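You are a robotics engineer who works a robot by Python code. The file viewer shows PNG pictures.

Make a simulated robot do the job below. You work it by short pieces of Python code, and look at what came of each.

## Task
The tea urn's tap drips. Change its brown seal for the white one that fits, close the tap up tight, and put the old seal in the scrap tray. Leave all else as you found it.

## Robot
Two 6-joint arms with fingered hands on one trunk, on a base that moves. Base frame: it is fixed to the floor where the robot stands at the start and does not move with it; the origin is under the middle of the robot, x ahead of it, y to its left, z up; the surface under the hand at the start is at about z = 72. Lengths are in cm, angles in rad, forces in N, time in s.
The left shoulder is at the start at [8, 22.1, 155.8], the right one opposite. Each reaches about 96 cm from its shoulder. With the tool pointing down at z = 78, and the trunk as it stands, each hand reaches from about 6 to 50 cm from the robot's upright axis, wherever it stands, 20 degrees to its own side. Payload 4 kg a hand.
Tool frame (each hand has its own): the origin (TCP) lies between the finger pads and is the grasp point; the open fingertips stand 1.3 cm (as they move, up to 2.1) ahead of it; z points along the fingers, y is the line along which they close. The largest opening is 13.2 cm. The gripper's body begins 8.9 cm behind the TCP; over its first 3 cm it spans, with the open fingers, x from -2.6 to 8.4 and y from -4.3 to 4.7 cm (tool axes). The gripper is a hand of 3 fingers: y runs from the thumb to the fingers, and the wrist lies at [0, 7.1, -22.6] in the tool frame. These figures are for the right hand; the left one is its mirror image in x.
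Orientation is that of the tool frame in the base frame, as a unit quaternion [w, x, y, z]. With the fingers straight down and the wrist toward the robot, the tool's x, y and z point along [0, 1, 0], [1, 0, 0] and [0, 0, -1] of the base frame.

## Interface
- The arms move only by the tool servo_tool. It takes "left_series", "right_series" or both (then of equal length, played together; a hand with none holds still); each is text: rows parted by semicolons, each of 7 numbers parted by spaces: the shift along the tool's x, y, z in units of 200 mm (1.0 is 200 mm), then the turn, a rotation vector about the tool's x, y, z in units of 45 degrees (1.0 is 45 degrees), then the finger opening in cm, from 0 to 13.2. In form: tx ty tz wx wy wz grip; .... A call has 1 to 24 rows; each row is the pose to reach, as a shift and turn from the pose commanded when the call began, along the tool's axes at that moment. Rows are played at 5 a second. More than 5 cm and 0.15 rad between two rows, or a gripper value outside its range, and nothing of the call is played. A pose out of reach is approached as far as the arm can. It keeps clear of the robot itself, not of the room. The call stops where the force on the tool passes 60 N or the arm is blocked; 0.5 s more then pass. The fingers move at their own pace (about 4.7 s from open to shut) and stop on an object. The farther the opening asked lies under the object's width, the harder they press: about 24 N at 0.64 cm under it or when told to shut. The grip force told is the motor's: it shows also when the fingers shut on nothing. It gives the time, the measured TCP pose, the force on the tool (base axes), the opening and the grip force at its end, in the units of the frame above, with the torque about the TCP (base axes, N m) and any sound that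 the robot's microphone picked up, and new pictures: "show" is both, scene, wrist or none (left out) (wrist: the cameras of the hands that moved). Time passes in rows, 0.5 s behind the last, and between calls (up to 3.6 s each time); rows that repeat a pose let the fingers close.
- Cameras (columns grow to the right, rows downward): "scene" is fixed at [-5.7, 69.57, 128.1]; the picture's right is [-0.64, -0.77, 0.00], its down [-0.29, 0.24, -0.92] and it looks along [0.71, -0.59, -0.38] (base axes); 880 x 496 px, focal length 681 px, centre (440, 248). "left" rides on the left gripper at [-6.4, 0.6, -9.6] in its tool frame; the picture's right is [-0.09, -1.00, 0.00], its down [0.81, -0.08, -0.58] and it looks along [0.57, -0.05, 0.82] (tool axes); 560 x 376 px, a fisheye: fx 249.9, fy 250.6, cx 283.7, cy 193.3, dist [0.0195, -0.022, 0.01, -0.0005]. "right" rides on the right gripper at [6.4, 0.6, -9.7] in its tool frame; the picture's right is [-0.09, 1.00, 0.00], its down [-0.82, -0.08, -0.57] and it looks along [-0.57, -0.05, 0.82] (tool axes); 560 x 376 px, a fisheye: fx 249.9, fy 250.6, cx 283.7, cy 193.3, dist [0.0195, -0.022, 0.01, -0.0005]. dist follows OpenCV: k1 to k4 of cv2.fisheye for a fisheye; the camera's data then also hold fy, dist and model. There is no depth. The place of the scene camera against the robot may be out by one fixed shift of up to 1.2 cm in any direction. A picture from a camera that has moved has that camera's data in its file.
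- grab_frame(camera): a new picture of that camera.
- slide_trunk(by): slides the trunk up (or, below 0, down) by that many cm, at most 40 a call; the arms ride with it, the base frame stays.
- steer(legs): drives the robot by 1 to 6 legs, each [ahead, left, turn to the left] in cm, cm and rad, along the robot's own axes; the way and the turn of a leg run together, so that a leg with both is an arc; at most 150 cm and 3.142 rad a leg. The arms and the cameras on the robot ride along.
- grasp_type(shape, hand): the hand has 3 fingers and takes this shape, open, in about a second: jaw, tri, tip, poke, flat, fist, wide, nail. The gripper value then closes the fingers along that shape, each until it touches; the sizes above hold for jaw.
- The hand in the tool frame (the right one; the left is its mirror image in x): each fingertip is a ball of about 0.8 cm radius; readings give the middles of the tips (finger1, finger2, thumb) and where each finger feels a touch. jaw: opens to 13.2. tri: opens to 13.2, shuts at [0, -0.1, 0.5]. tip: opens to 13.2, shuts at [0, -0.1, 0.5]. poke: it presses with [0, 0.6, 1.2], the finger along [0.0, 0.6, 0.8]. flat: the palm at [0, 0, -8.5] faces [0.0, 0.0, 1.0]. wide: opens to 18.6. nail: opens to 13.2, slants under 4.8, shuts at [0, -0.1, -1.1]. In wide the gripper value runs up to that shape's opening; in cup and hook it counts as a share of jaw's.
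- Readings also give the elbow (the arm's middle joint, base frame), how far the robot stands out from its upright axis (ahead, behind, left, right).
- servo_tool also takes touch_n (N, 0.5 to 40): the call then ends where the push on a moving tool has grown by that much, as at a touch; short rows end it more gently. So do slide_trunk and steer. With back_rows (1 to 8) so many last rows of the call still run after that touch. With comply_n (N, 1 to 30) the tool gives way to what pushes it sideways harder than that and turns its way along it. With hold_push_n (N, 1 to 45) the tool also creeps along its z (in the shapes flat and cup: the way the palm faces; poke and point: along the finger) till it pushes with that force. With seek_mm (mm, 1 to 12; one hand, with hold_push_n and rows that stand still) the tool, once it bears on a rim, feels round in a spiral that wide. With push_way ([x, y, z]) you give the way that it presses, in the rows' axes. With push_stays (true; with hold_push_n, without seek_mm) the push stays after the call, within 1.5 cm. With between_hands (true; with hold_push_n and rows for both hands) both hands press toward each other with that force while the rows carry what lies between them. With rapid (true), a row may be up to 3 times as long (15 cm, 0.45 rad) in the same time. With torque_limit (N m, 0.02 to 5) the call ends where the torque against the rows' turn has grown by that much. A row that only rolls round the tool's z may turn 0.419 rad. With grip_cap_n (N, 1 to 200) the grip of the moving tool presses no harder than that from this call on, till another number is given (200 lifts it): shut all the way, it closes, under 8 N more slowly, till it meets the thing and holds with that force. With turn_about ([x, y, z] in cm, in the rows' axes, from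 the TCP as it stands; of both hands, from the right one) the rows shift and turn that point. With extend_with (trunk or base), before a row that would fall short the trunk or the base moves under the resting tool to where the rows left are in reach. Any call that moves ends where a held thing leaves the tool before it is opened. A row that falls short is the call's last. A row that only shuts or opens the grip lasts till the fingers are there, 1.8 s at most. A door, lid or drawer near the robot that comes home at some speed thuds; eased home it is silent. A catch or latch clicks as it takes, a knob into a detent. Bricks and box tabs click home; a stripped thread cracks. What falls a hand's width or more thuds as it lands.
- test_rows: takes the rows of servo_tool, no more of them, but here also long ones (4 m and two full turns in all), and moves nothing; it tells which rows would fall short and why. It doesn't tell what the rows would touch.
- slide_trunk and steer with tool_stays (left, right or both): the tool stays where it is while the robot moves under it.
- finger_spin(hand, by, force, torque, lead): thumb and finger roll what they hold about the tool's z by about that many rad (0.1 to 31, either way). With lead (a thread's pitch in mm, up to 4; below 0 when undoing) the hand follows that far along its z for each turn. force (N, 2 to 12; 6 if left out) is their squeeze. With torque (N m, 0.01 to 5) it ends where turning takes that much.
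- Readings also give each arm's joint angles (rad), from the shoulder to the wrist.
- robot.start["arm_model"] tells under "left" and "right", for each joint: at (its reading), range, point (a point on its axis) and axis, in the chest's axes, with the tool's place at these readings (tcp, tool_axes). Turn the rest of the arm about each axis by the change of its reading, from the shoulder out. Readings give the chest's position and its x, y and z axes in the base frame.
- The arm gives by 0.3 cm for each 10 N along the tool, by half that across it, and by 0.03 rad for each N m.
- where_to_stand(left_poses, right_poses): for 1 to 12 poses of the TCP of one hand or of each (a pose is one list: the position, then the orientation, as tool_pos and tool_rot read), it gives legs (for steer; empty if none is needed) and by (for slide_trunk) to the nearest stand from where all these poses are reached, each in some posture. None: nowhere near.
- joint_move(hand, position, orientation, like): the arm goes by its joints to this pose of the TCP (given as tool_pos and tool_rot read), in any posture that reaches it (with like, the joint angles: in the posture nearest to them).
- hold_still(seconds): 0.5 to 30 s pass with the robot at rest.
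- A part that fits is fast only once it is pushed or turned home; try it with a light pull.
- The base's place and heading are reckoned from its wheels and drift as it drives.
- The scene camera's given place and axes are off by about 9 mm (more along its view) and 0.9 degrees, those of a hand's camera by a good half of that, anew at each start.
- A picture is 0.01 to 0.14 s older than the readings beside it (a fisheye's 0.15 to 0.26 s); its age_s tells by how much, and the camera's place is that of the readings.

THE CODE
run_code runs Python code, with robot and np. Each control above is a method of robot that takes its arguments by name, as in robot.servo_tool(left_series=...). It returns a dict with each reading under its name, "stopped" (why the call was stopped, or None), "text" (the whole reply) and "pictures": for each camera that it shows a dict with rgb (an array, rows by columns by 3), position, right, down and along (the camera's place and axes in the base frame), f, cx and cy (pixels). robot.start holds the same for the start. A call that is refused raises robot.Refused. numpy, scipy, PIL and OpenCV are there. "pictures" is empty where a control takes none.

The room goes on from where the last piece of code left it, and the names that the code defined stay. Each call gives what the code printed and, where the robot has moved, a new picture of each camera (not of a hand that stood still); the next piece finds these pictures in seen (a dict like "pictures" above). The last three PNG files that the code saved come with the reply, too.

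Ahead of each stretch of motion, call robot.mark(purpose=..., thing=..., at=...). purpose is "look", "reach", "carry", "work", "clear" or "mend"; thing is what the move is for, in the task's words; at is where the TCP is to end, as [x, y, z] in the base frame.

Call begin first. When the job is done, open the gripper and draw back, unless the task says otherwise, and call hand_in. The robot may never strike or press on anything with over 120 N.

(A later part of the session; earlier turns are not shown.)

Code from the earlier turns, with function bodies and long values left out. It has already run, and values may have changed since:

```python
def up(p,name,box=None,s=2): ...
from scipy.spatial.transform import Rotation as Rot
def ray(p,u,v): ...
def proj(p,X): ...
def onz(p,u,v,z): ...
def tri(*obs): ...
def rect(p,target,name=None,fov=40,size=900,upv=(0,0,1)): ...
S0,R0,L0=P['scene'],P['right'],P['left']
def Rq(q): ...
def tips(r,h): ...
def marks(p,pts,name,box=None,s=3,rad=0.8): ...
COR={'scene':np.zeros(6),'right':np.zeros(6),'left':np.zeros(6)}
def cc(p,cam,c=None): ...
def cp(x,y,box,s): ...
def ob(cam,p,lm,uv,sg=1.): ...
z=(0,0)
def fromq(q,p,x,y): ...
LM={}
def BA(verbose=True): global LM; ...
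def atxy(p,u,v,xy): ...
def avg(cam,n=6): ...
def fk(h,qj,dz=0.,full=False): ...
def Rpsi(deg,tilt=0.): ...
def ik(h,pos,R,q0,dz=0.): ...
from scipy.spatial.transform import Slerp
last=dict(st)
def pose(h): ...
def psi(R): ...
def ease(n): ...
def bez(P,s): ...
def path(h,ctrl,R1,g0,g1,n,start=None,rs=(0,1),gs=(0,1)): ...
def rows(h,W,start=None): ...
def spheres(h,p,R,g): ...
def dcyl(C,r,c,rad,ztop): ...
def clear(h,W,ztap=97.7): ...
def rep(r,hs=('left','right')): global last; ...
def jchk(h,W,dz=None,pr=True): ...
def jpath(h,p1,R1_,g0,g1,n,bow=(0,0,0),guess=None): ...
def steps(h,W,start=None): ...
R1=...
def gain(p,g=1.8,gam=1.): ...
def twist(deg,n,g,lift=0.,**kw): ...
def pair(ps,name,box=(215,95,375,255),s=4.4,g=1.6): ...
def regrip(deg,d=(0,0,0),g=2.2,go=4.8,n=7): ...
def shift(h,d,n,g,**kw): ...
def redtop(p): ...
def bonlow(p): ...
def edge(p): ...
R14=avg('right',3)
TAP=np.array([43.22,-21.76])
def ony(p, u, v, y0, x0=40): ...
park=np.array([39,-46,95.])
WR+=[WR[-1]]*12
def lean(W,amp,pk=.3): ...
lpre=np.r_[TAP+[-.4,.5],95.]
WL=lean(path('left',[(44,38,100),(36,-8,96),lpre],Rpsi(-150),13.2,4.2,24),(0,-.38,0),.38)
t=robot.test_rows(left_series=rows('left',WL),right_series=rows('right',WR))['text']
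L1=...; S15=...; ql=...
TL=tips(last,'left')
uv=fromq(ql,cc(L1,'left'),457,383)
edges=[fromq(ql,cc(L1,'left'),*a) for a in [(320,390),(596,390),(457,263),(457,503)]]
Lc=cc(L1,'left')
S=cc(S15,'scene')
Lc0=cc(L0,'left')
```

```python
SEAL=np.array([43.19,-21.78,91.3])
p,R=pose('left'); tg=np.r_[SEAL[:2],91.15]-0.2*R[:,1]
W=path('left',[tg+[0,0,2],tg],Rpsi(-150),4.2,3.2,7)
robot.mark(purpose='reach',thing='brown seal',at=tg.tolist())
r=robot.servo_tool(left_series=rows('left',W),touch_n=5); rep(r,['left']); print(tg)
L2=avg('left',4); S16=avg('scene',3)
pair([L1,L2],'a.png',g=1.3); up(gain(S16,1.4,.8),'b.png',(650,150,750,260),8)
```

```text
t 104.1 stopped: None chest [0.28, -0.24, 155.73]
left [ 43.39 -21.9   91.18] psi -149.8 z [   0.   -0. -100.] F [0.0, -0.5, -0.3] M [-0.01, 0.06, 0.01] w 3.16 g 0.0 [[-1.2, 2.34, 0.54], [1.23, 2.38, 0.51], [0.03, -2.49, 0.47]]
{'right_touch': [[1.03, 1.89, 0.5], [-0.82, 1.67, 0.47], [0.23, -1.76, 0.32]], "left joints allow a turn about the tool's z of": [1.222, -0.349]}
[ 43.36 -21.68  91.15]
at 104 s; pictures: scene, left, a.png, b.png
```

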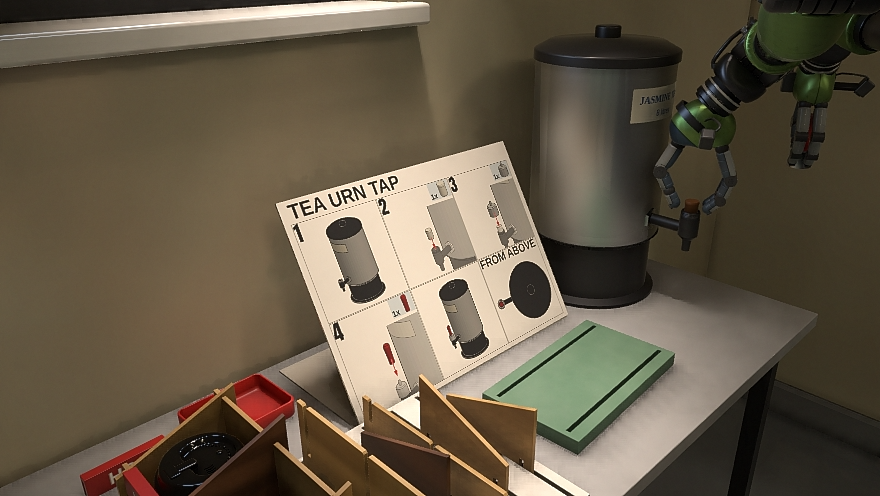

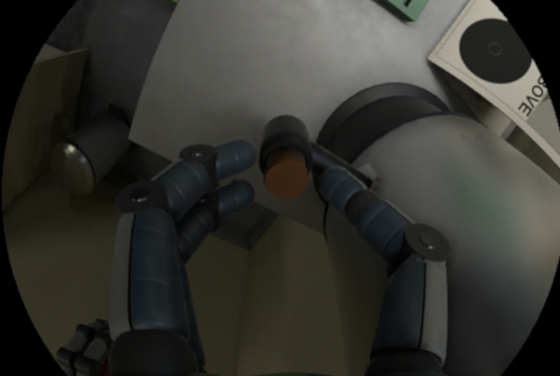

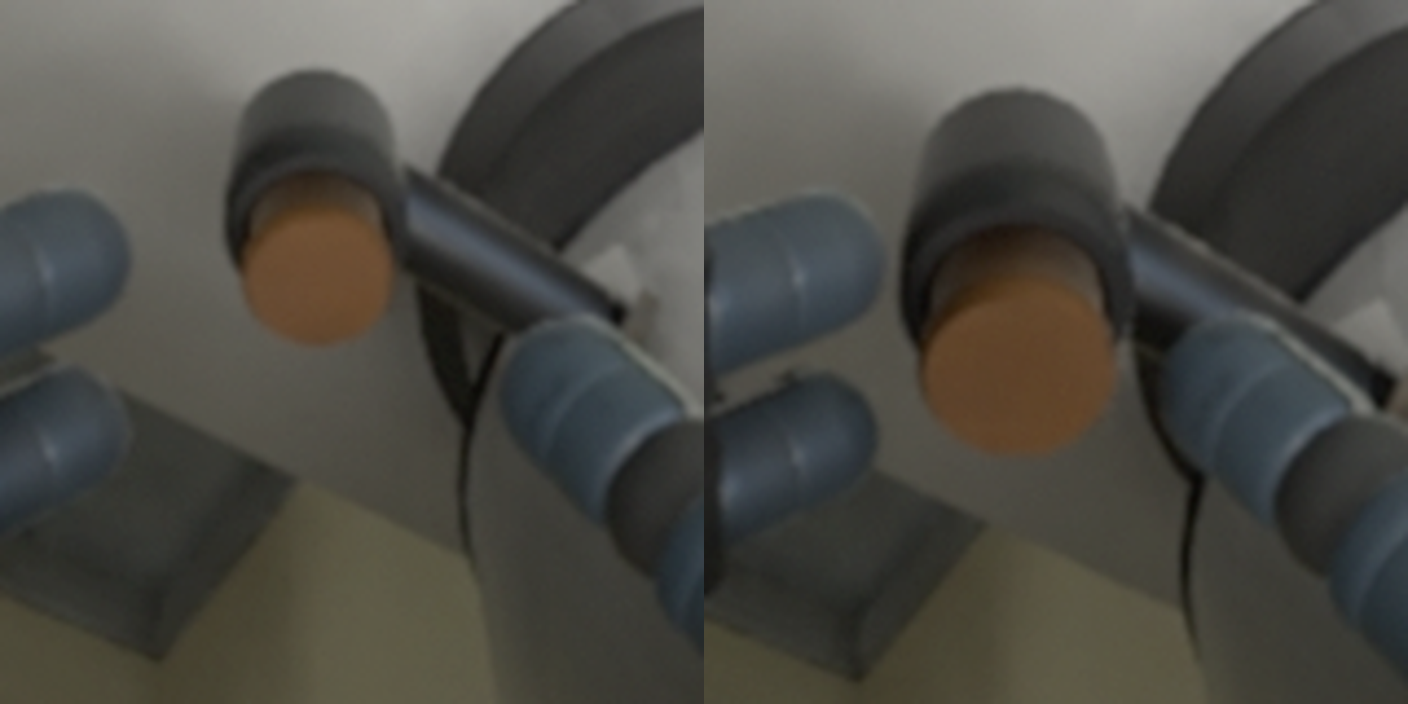

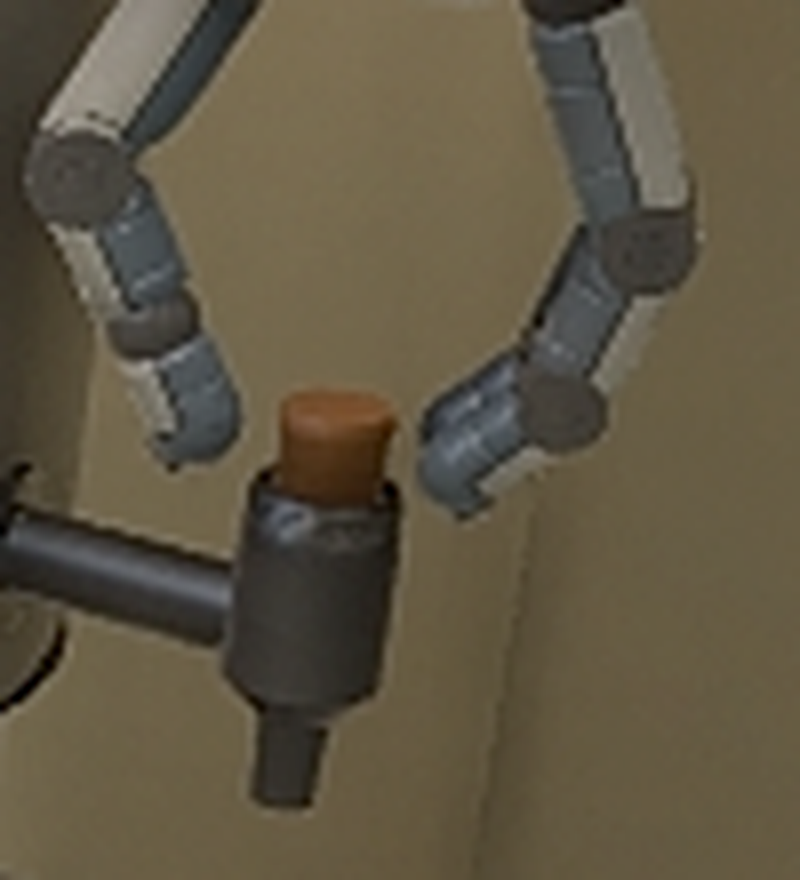

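```python
bp=(215,95)
def intool(pic,h,uv,zt,pr=None):
    p,R=pr or pose(h); o,d=ray(cc(pic,h),*uv); o=R.T@(o-p); d=R.T@d; return o+d*(zt-o[2])/d[2]
c=intool(L2,'left',cp(315,372,bp,4.4),-.12); a=intool(L2,'left',cp(218,370,bp,4.4),-.05); b=intool(L2,'left',cp(412,370,bp,4.4),-.05)
print(c,np.linalg.norm(a-b))
d=np.array([c[0],c[1]-.2,0]); print(d)
if np.linalg.norm(d)<.3:
    robot.mark(purpose='reach',thing='brown seal',at=(pose('left')[0]+pose('left')[1]@d).tolist())
    r=robot.servo_tool(left_series='%.5f %.5f 0 0 0 0 2.7; %.5f %.5f 0 0 0 0 0.3'%(*(d[:2]/20),*(d[:2]/20)),grip_cap_n=18); rep(r,['left'])
    L3=avg('left',4); S17=avg('scene',3); GRIP=pose('left')
    pair([L2,L3],'a.png',g=1.3); up(gain(S17,1.4,.8),'b.png',(650,150,750,260),8)
```

```text
[-0.28  0.04 -0.12] 2.0826053242144016
[-0.28 -0.16  0.  ]
at 104 s; pictures: none, as the robot has not moved
```

```python
d=np.array([-.24,-.13,0])
robot.mark(purpose='reach',thing='brown seal',at=(pose('left')[0]+pose('left')[1]@d).tolist())
r=robot.servo_tool(left_series='%.5f %.5f 0 0 0 0 2.7; %.5f %.5f 0 0 0 0 0.3'%(*(d[:2]/20),*(d[:2]/20)),grip_cap_n=18); rep(r,['left'])
L3=avg('left',4); S17=avg('scene',3); GRIP=pose('left')
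pair([L2,L3],'a.png',g=1.3); up(gain(S17,1.4,.8),'b.png',(650,150,750,260),8)
```

```text
t 106.2 stopped: None chest [0.24, -0.23, 155.73]
left [ 43.41 -21.72  91.36] psi -149.8 z [  -0.1   -0.2 -100. ] F [-1.0, 0.0, 1.3] M [-0.02, 0.01, -0.04] w 1.44 g 16.2 [[-1.18, 1.57, 0.5], [1.2, 1.55, 0.5], [-0.06, -1.22, 0.23]]
{'left_touch': [[-0.86, 1.13, 0.38], [0.68, 1.16, 0.78], [0.08, -0.56, 0.24]], 'right_touch': [[1.08, 1.93, 0.54], [-0.73, 1.69, 0.53], [0.25, -1.82, 0.33]], "left joints allow a turn about the tool's z of": [1.222, -0.349]}
at 106 s; pictures: scene, left, a.png, b.png
```

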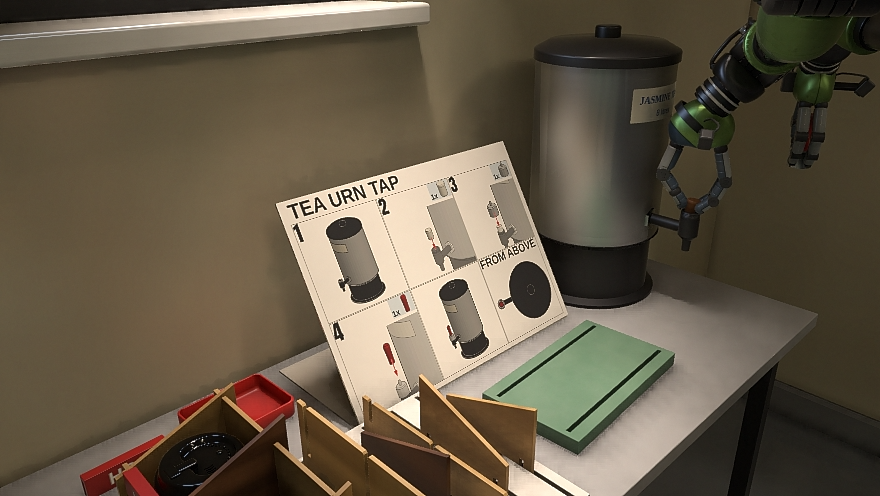

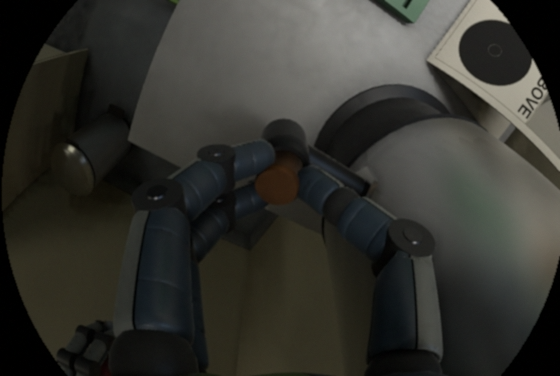

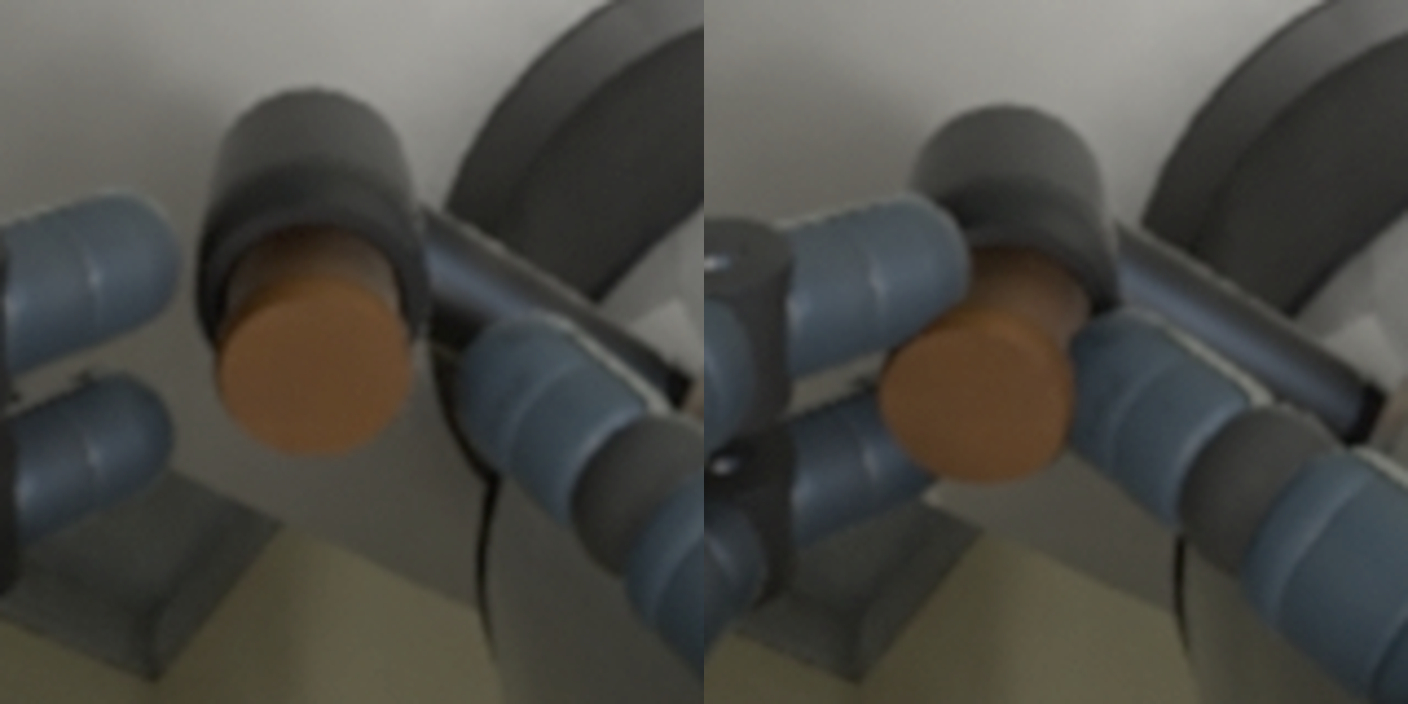

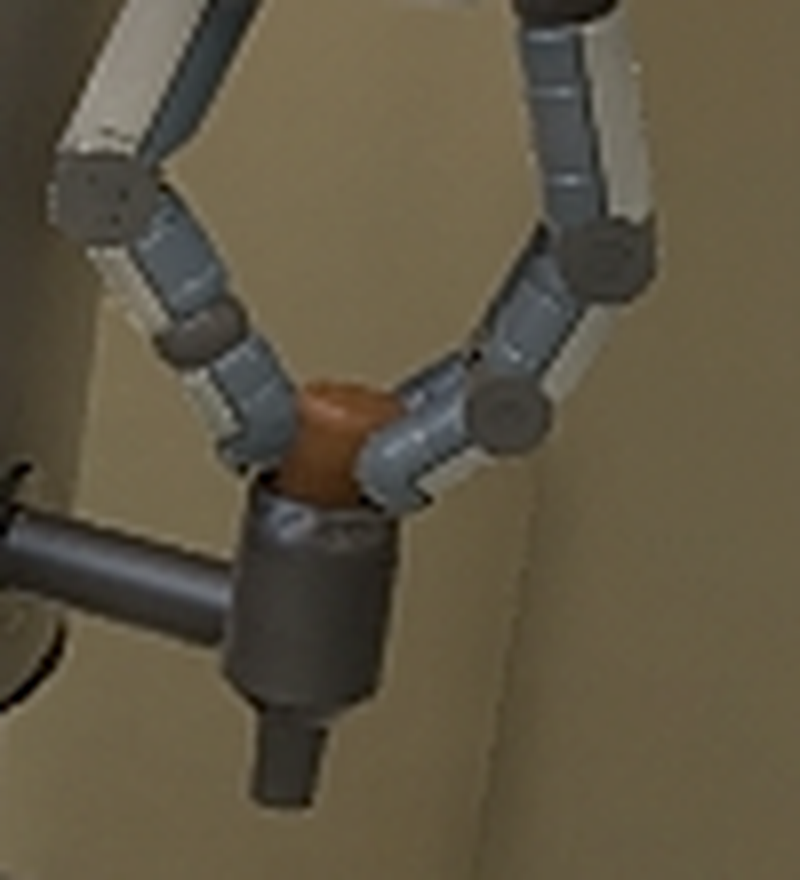

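```python
p,R=pose('left'); d=np.array([0,0,4.2])+.35*R[:,1]
robot.mark(purpose='work',thing='brown seal',at=(p+d).tolist())
r=shift('left',d,11,0.3,touch_n=10)
L4=avg('left',4); S18=avg('scene',3)
pair([L3,L4],'a.png',g=1.3); up(gain(S18,1.4,.8),'b.png',(650,140,750,260),9)
```

```text
t 108.7 stopped: None chest [0.27, -0.23, 155.73]
left [ 42.89 -21.73  95.21] psi -149.8 z [   0.2   -0.1 -100. ] F [0.4, -0.7, 0.0] M [0.04, 0.0, 0.0] w 1.35 g 12.9 [[-1.2, 1.43, 0.54], [1.15, 1.4, 0.52], [-0.05, -1.28, 0.35]]
{'left_touch': [[-0.8, 0.99, 0.36], [0.7, 1.04, 0.39], [0.11, -0.69, 0.38]], 'right_touch': [[0.99, 1.94, 0.48], [-0.76, 1.73, 0.49], [0.25, -1.77, 0.29]], "left joints allow a turn about the tool's z of": [1.222, -0.873]}
at 109 s; pictures: scene, left, a.png, b.png
```

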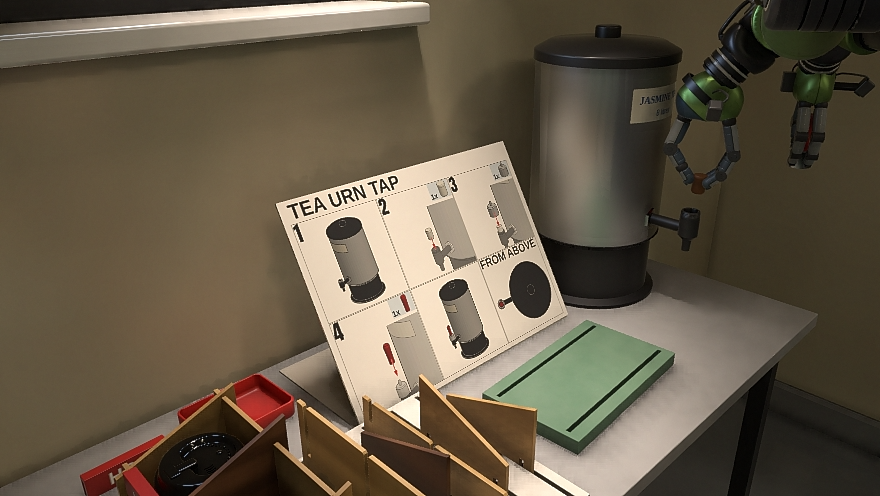

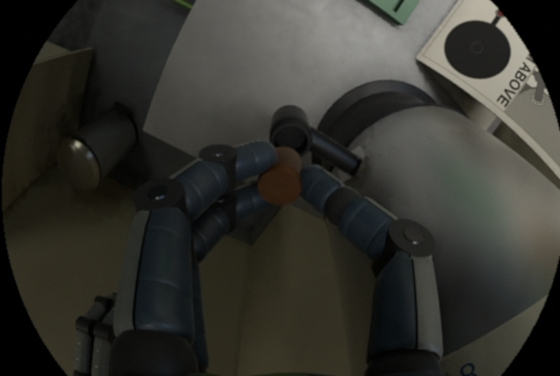

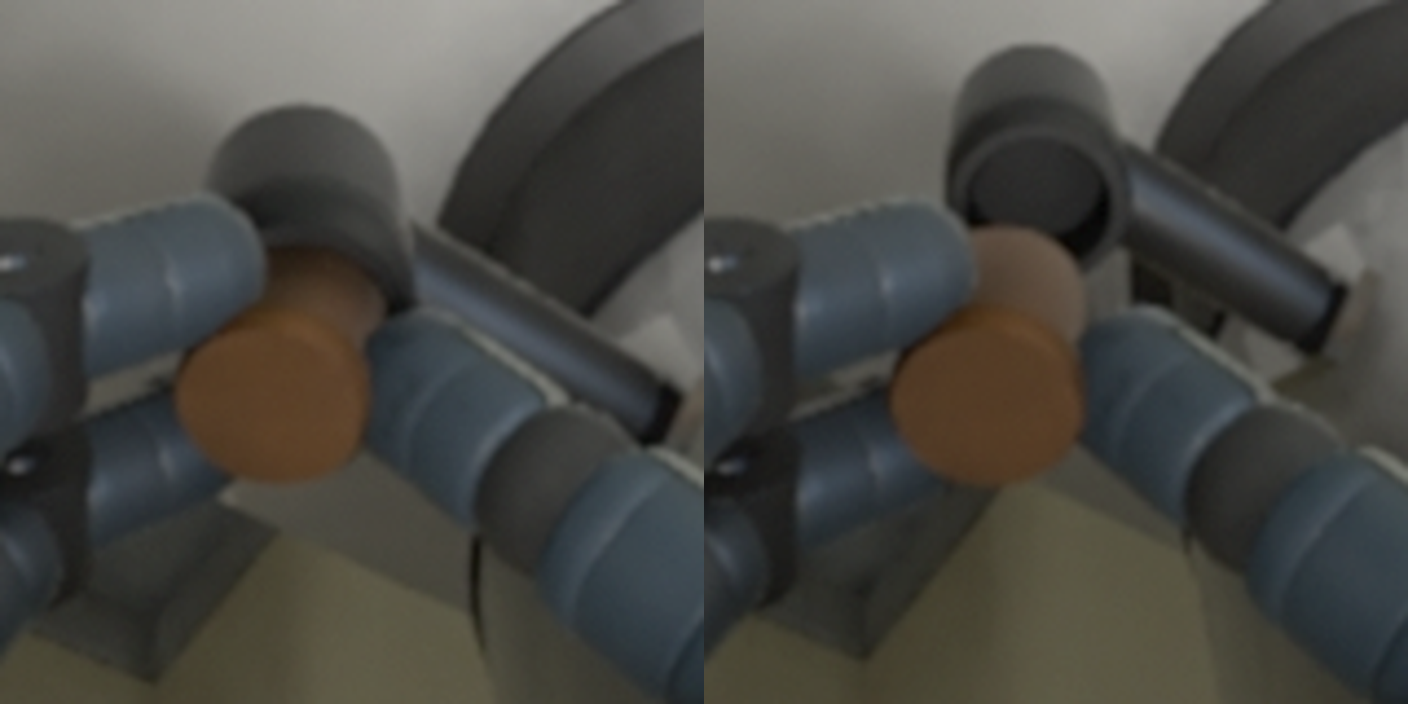

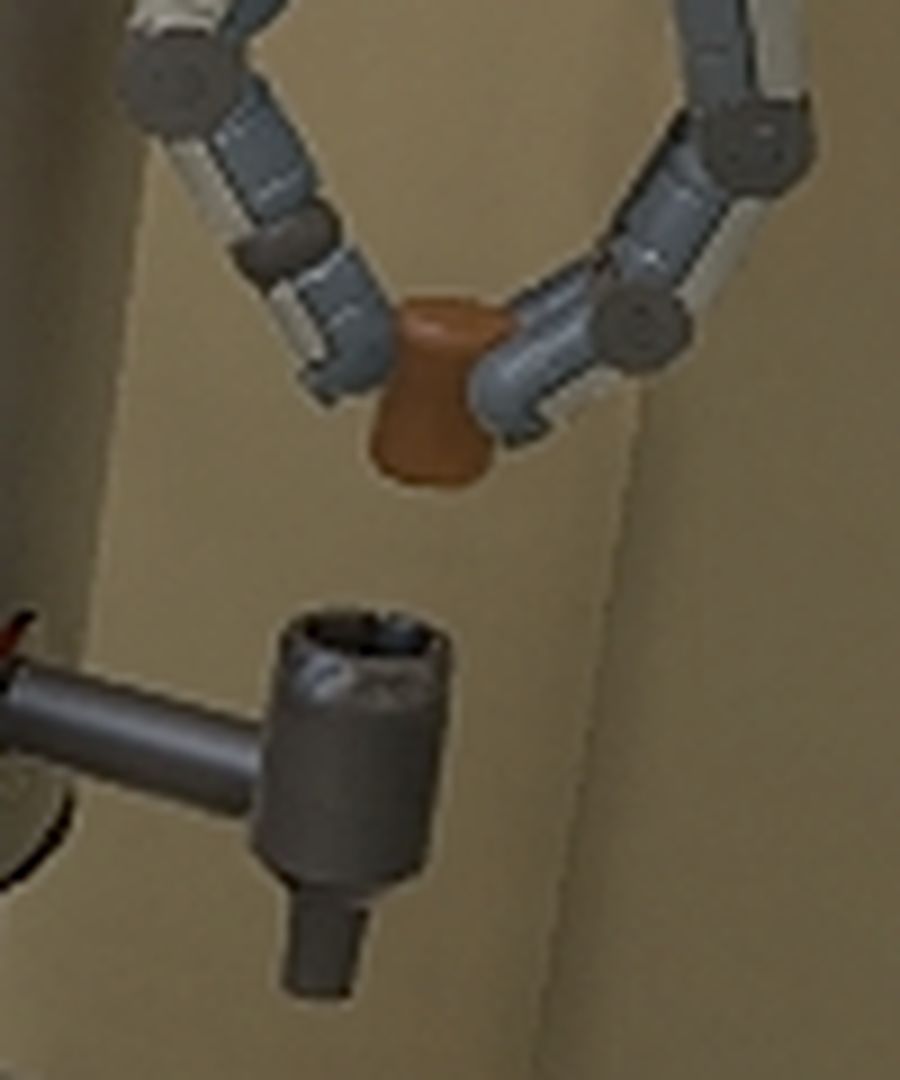

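```python
Lc=cc(L4,'left'); S=cc(S18,'scene'); OUTPOSE=pose('left')
a,b=[onz(Lc,*cp(x-704,y,bp,4.4),89.6) for x,y in [(968,196),(1112,196)]]; print('bore',(a+b)/2,np.linalg.norm(a-b))
for x,y in [(456,315),(430,470),(370,450),(494,458)]: print(atxy(S,*cp(x,y,(650,140),9),(42.8,-21.9)))
print('table back',[onz(S,*uv,72.2) for uv in [(0,485),(150,424),(330,345)]])
print('wall foot',[onz(cc(L4,'left'),*uv,0) for uv in [(251,243),(282,205)]])
up(gain(S18,1.2,.8),'a.png',(0,0,480,130),3)
up(gain(S18,1.1,.9),'b.png',(60,340,400,496),4)
rect(gain(cc(R14,'right'),1.2,.8),(62,45,85),'c.png',fov=50,size=800)
```

```text
bore [ 43.18 -21.83  89.6 ] 2.2133548665085585
[ 42.64 -21.98  95.58]
[ 42.67 -21.97  92.85]
[ 43.54 -21.49  93.09]
[ 41.82 -22.42  93.19]
table back [array([69.57, 70.87, 72.2 ]), array([69.53, 54.32, 72.2 ]), array([70.88, 27.13, 72.2 ])]
wall foot [array([  87.35, -120.39,    0.  ]), array([ 85.79, -84.91,  -0.  ])]
at 109 s; pictures: a.png, b.png, c.png
```

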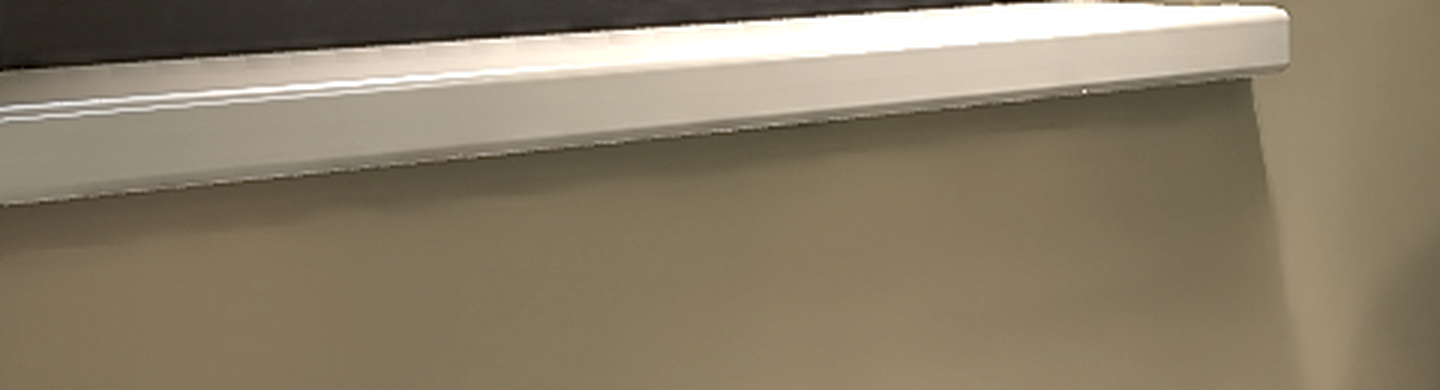

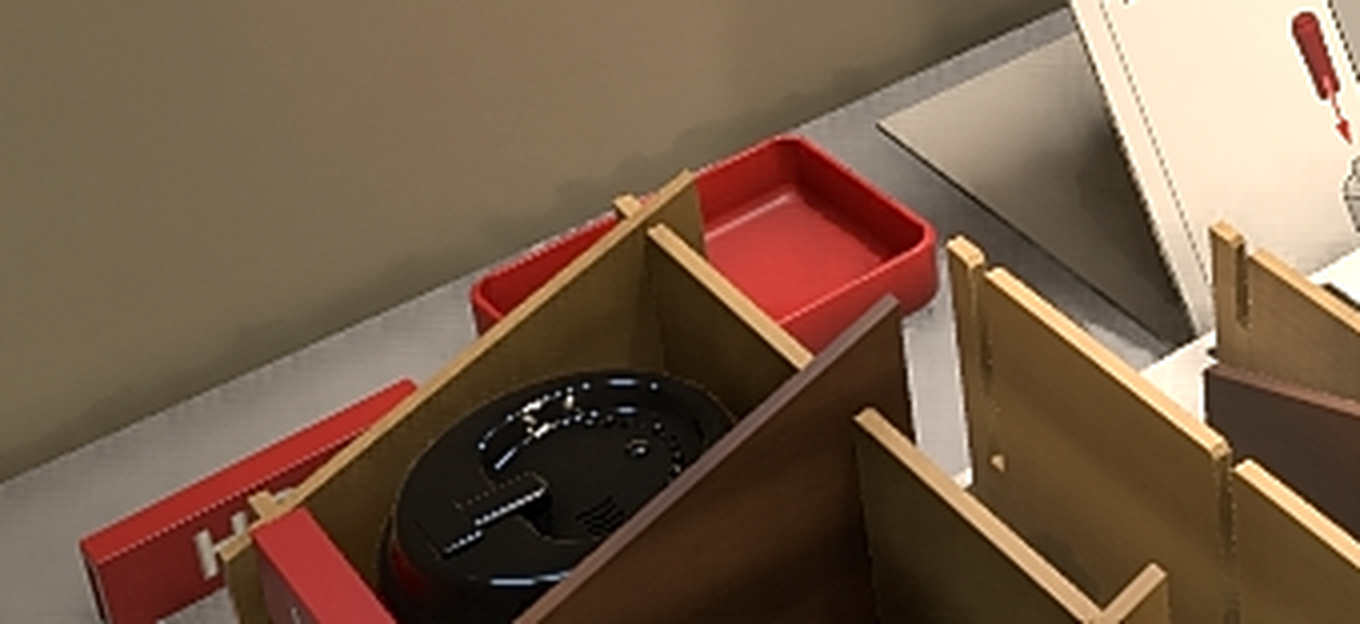

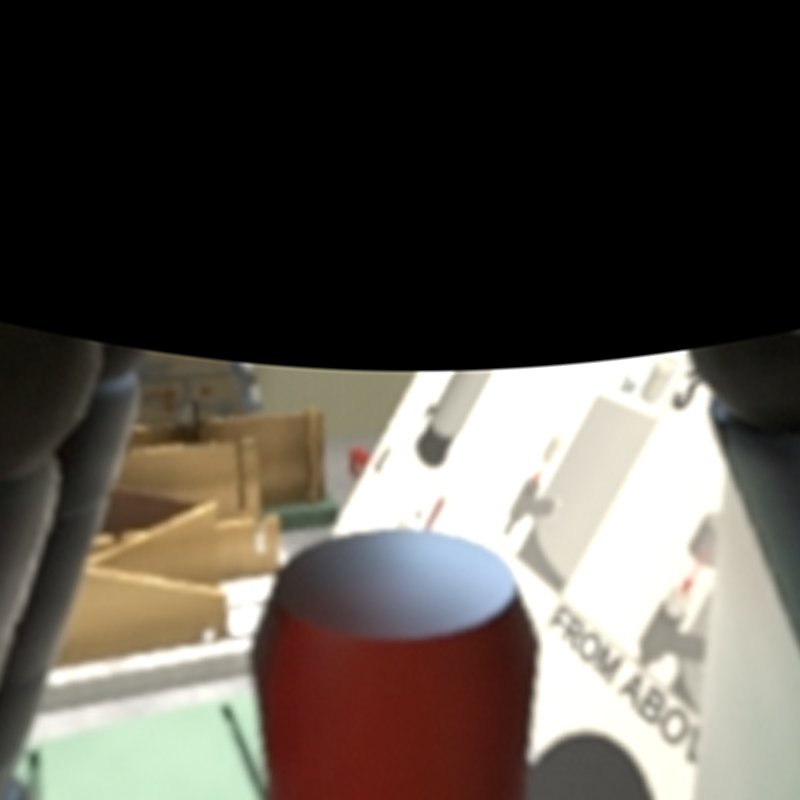

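```python
BORE=np.array([43.18,-21.81,89.6])
def onx(p,u,v,x0,y0=45):
    o,d=ray(p,u,v); n=np.array([np.cos(.072),np.sin(.072),0]); return o+d*((np.array([x0,y0,0])-o)@n)/(d@n)
for x0 in (64,68): print('sill',onx(S,0,68,x0),onx(S,425,24,x0),onx(S,0,37,x0),onx(S,425,3,x0))
print('sill depth',onz(S,0,37,onx(S,0,37,68)[2]),onz(S,0,23,onx(S,0,37,68)[2]))
print('sheet corner',ony(S,276,204,29.6,51), onz(S,360,424,72.2),onz(S,279,371,72.2))
bt=(60,340); Lc0=cc(L0,'left')
print('tray',[onz(S,*cp(x,y,bt,4),74.5) for x,y in [(792,132),(945,232),(462,290)]])
print('box divider',tri((S,*cp(893,298,bt,4)),(Lc0,*cp(592,552,z,2.5))))
print('box near side',tri((S,*cp(864,412,bt,4)),(Lc0,*cp(612,550,z,2.5))),tri((S,*cp(1157,568,bt,4)),(Lc0,*cp(956,537,z,2.5))))
print('gate',tri((S,*cp(305,510,bt,4)),(Lc0,*cp(425,658,z,2.5))),tri((S,*cp(255,528,bt,4)),(Lc0,*cp(428,674,z,2.5))))
print('back board',ony(S,*cp(690,173,bt,4),50.3,50),tri((S,*cp(225,550,bt,4)),(Lc0,*cp(420,660,z,2.5))))
print('sign',[onz(S,*cp(x,y,bt,4),zz) for zz in (75,76) for x,y in [(410,382),(88,552)]])
```

```text
sill [ 62.82  61.3  117.78] [ 66.42  11.41 117.72] [ 62.87  60.7  120.3 ] [ 66.43  11.35 120.35]
sill [ 66.86  60.77 117.25] [ 70.67   8.02 117.18] [ 66.91  60.14 119.91] [ 70.67   7.96 119.96]
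sill depth [ 66.91  60.14 119.91] [ 81.64  57.75 119.91]
sheet corner [75.1  31.34 94.68] [52.35 34.06 72.2 ] [69.62 36.29 72.2 ]
tray [array([67.95, 40.12, 74.5 ]), array([59.59, 38.91, 74.5 ]), array([66.66, 51.83, 74.5 ])]
box divider (array([43.55, 47.76, 85.5 ]), [0.3, 0.3])
box near side (array([43.1 , 49.27, 83.35]), [0.01, 0.01]) (array([33.3 , 47.2 , 84.19]), [0.03, 0.03])
gate (array([52.62, 60.03, 80.12]), [0.06, 0.06]) (array([52.71, 61.19, 80.18]), [0.08, 0.08])
back board [49.58 50.27 87.27] (array([53.73, 61.78, 79.05]), [0.02, 0.02])
sign [array([62.63, 54.76, 75.  ]), array([61.2 , 63.89, 75.  ]), array([61.28, 55.07, 76.  ]), array([59.88, 64.02, 76.  ])]
at 109 s; pictures: none, as the robot has not moved
```

```python
print('sheet corner',ony(S,276,204,34.06,52.35), 'back board',onx(S,*cp(690,173,bt,4),53.7,61.8))
tg=np.array([63.4,45.0,95.5])
W=path('left',[(36,-12,96),(46,42,97),tg],Rpsi(-137),.3,.3,22)
jchk('left',W); print(steps('left',W)); clear('left',W[:8],89.6)
t=robot.test_rows(left_series=rows('left',W))['text']; print(t)
if 'fall short' not in t and steps('left',W)[0]<5:
    robot.mark(purpose='carry',thing='brown seal',at=tg.tolist())
    r=robot.servo_tool(left_series=rows('left',W)); rep(r)
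    L5=avg('left',4); up(gain(L5,1.2,.8),'a.png',None,2.5)
```

```text
sheet corner [67.11 35.12 97.81] back board [54.66 48.47 83.74]
[ 0.35  0.44  0.    1.08 -0.33 -0.89 -2.61] ['0.0/0.51', '0.0/0.49', '0.0/0.47', '0.0/0.44', '0.0/0.43', '0.0/0.42', '0.0/0.43', '0.0/0.46', '0.0/0.52', '0.0/0.59', '0.0/0.67', '0.0/0.72', '0.0/0.64', '0.0/0.53', '0.0/0.44', '0.0/0.38', '0.0/0.35', '0.0/0.34', '0.0/0.34', '0.0/0.35', '0.0/0.37', '0.0/0.39']
(np.float64(5.6), 0.013)
[ 42.5  -21.1   95.26] -150 0.3 urn 3.1 (6) tap 4.2 (2)
[ 42.03 -20.08  95.32] -149 0.3 urn 3.5 (6) tap 4.2 (1)
[ 41.55 -18.56  95.4 ] -149 0.3 urn 4.1 (6) tap 4.5 (1)
[ 41.12 -16.46  95.5 ] -148 0.3 urn 4.8 (6) tap 5.3 (1)
[ 40.82 -13.73  95.61] -148 0.3 urn 5.8 (6) tap 7.1 (1)
[ 40.69 -10.33  95.72] -147 0.3 urn 6.9 (9) tap 9.8 (1)
[40.8  -6.29 95.84] -146 0.3 urn 8.4 (9) tap 13.3 (1)
[41.18 -1.69 95.95] -146 0.3 urn 10.7 (9) tap 17.5 (1)
every row is in reach
left fingertips at the last pose, as now bent (base frame): [[61.9, 44.8, 95.2], [63.6, 43.0, 95.2], [64.7, 45.7, 95.4]]
at 109 s; pictures: scene
```

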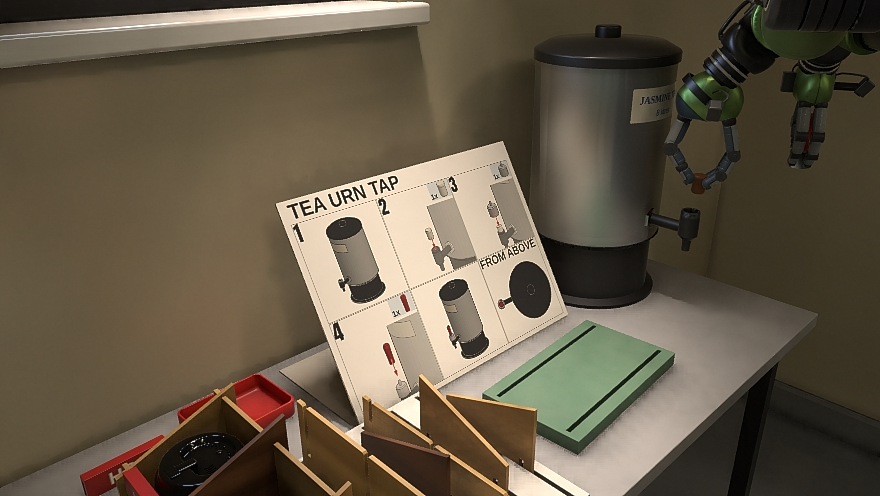

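```python
def apath(h,ctrl,R1_,g0,g1,n,start=None,rs=(0,1),gs=(0,1)):
    p0,R0_=start or pose(h); sl=Slerp([0,1],Rot.from_matrix([R0_,R1_]))
    ss=np.linspace(0,1,400); PP=np.array([bez([p0]+list(ctrl),s) for s in ss]); L=np.r_[0,np.cumsum(np.linalg.norm(np.diff(PP,axis=0),axis=1))]; L/=L[-1]
    out=[]
    for s in ease(n):
        a=np.clip((s-rs[0])/(rs[1]-rs[0]),0,1); b=np.clip((s-gs[0])/(gs[1]-gs[0]),0,1)
        out.append((bez([p0]+list(ctrl),np.interp(s,L,ss)),sl(a).as_matrix(),g0+(g1-g0)*b))
    return out
W=apath('left',[(36,-12,96),(46,42,97),tg],Rpsi(-137),.3,.3,24)
print(steps('left',W))
t=robot.test_rows(left_series=rows('left',W))['text']; print(t)
if 'fall short' not in t and steps('left',W)[0]<5:
    robot.mark(purpose='carry',thing='brown seal',at=tg.tolist())
    r=robot.servo_tool(left_series=rows('left',W)); rep(r)
    L5=avg('left',4); up(gain(L5,1.2,.8),'a.png',None,2.5)
```

```text
(np.float64(4.11), 0.012)
every row is in reach
left fingertips at the last pose, as now bent (base frame): [[61.9, 44.8, 95.2], [63.6, 43.0, 95.2], [64.7, 45.7, 95.4]]
t 114.8 stopped: None chest [0.29, 0.1, 155.77]
left [63.96 44.89 95.53] psi -137.3 z [  -0.5   -0.2 -100. ] F [-0.5, -0.1, 0.0] M [0.0, 0.01, 0.01] w 1.36 g 13.2 [[-1.17, 1.4, 0.36], [1.2, 1.43, 0.38], [0.03, -1.32, 0.38]]
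right [ 39.09 -46.06  94.91] psi 124.0 z [   0.2   -0.6 -100. ] F [-0.1, -0.1, -0.4] M [0.02, 0.0, -0.01] w 3.14 g 16.7 [[1.19, 2.39, 0.47], [-1.23, 2.11, 0.56], [-0.03, -2.39, 0.29]]
{'left_touch': [[-0.8, 0.88, 0.4], [0.63, 0.98, 0.36], [0.08, -0.73, 0.38]], 'right_touch': [[1.01, 1.87, 0.54], [-0.77, 1.72, 0.5], [0.21, -1.84, 0.29]], "left joints allow a turn about the tool's z of": [0.175, -1.222]}
at 115 s; pictures: scene, left, a.png
```

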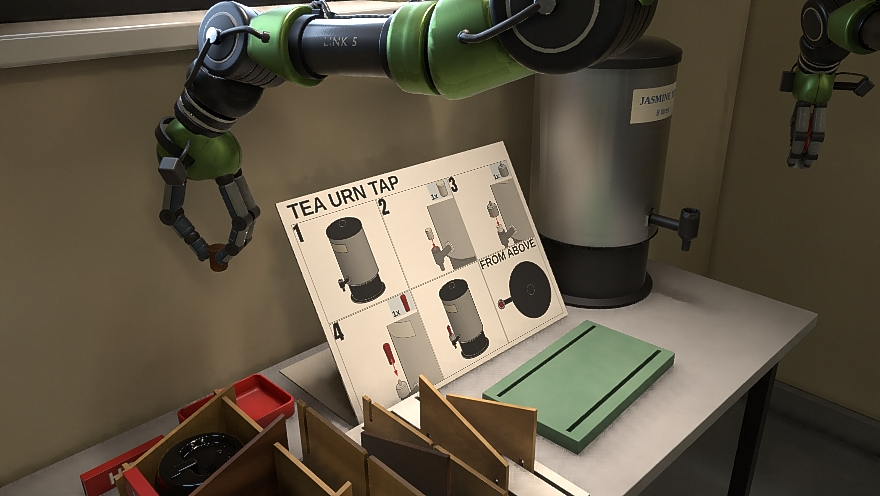

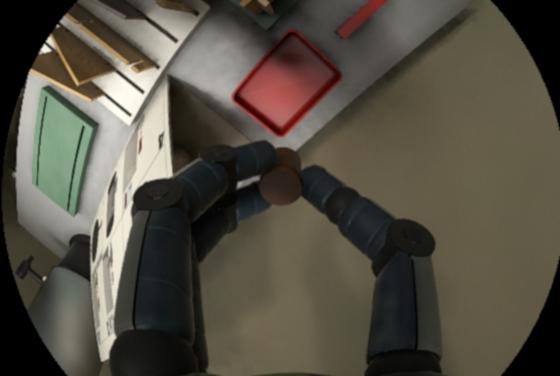

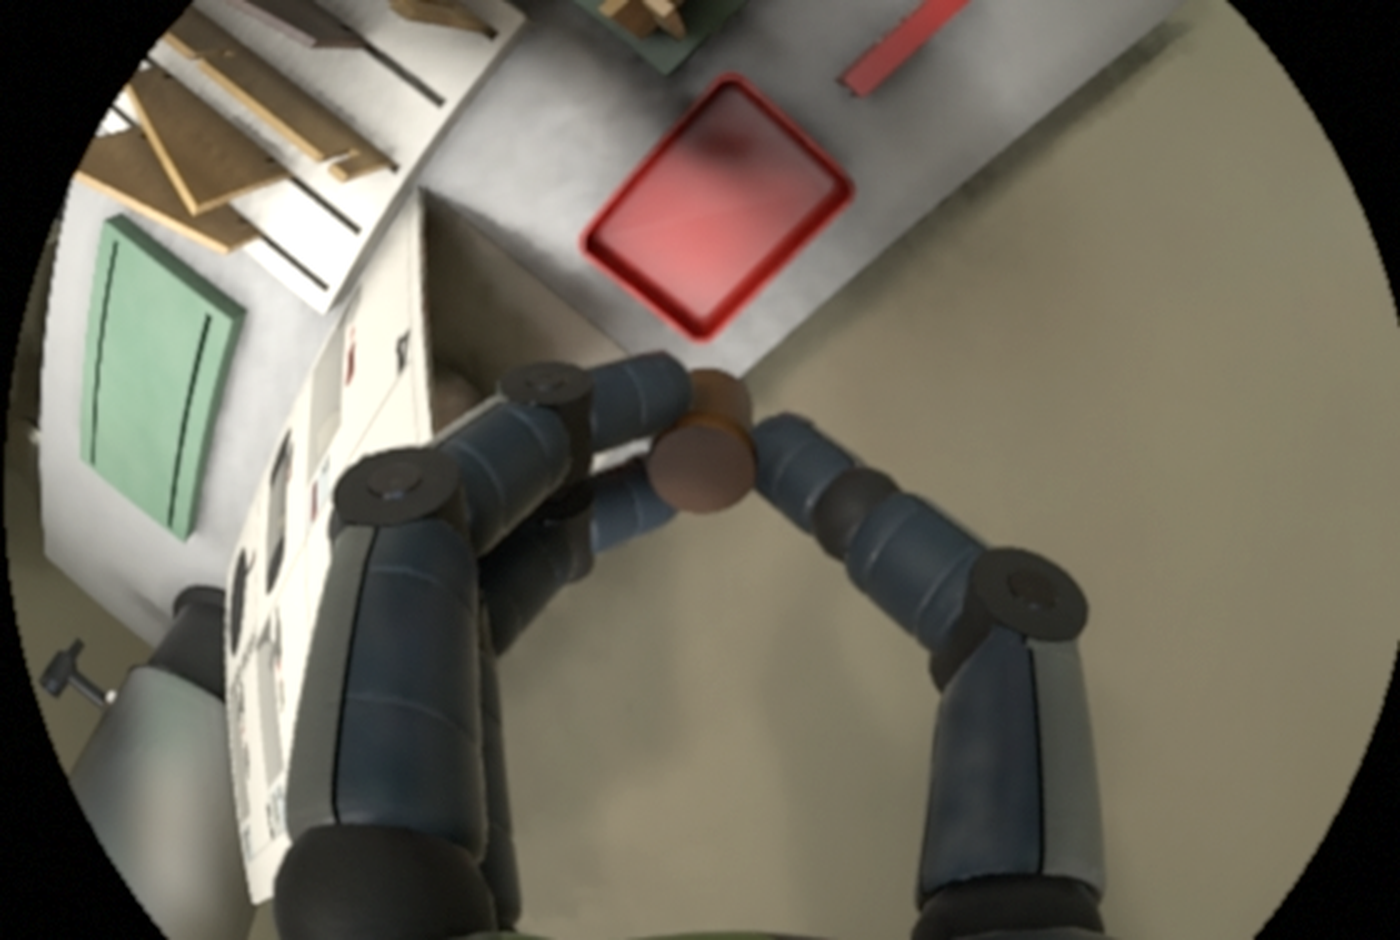

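```python
Lc=cc(L5,'left')
C4=np.array([onz(Lc,*cp(x,y,z,2.5),74.5) for x,y in [(729,66),(861,189),(702,348),(574,243)]]); print(C4,C4.mean(0))
for dz in (-19,-22,-25):
    qq=np.array(last['right_joint angles'])
    for a in (.3,.6,1): qq,e,mg=ik('right',*pose('right'),qq,dz*a)
    print(dz,qq,round(e,2),round(mg,2),fk('right',qq,dz,True)[2][3])
for dz in (-19.5,-21,-23):
  for ps in (-100,-110,-120):
    qq,e,mg=ik('left',np.array([54.,70,74.8]),Rpsi(ps),last['left_joint angles'],dz); print(dz,ps,qq,round(e,2),round(mg,2))
```

```text
[[58.28 50.56 74.5 ]
 [66.96 51.51 74.5 ]
 [68.24 39.81 74.5 ]
 [59.52 39.01 74.5 ]] [63.25 45.22 74.5 ]
-19 [ 0.58 -0.01  0.    2.25 -0.25 -1.57 -2.84] 0.0 0.17 [ 10.72 -23.94  99.27]
-22 [ 0.58  0.04  0.    2.3  -0.25 -1.67 -2.86] 0.0 0.14 [ 12.32 -25.    96.49]
-25 [ 0.58  0.1   0.    2.34 -0.26 -1.76 -2.89] 0.0 0.12 [ 14.18 -26.22  93.87]
-19.5 -100 [ 0.74  0.9   0.    0.21 -0.71 -0.65 -2.01] 0.02 0.18
-19.5 -110 [ 0.76  0.78  0.    0.45 -0.5  -0.65 -2.37] 0.0 0.41
-19.5 -120 [ 0.78  0.74  0.    0.52 -0.31 -0.61 -2.68] 0.0 0.32
-21 -100 [ 0.74  0.78  0.    0.5  -0.59 -0.78 -2.17] 0.0 0.47
-21 -110 [ 0.76  0.73  0.    0.59 -0.45 -0.73 -2.43] 0.0 0.56
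-21 -120 [ 0.78  0.7   0.    0.64 -0.27 -0.69 -2.72] 0.0 0.28
-23 -100 [ 0.74  0.73  0.    0.66 -0.54 -0.87 -2.24] 0.0 0.62
-23 -110 [ 0.76  0.69  0.    0.72 -0.41 -0.82 -2.49] 0.0 0.51
-23 -120 [ 0.78  0.67  0.    0.76 -0.25 -0.77 -2.75] 0.0 0.25
at 115 s; pictures: none, as the robot has not moved
```

```python
robot.mark(purpose='carry',thing='brown seal',at=(pose('left')[0]-[0,0,20]).tolist())
r=robot.slide_trunk(by=-20,tool_stays='right'); rep(r)
L6=avg('left',4); up(gain(L6,1.2,.8),'a.png',None,2.5)
```

```text
t 118.3 stopped: None chest [0.32, 0.04, 135.62]
left [63.75 44.8  75.7 ] psi -137.3 z [  -0.4   -0.  -100. ] F [0.0, -0.1, 0.7] M [-0.02, 0.01, 0.0] w 1.42 g 12.7 [[-1.17, 1.4, 0.36], [1.2, 1.43, 0.38], [0.02, -1.28, 0.28]]
right [ 39.12 -46.07  95.06] psi 124.0 z [  -0.5   -0.4 -100. ] F [0.3, -0.2, -0.6] M [0.01, 0.0, -0.02] w 3.14 g 17.2 [[1.19, 2.39, 0.47], [-1.23, 2.11, 0.56], [-0.03, -2.39, 0.29]]
{'left_touch': [[-0.78, 0.96, 0.39], [0.77, 1.13, 0.4], [0.08, -0.63, 0.25]], 'right_touch': [[0.93, 1.91, 0.5], [-0.89, 1.67, 0.46], [0.24, -1.75, 0.23]]}
at 118 s; pictures: scene, left, a.png
```

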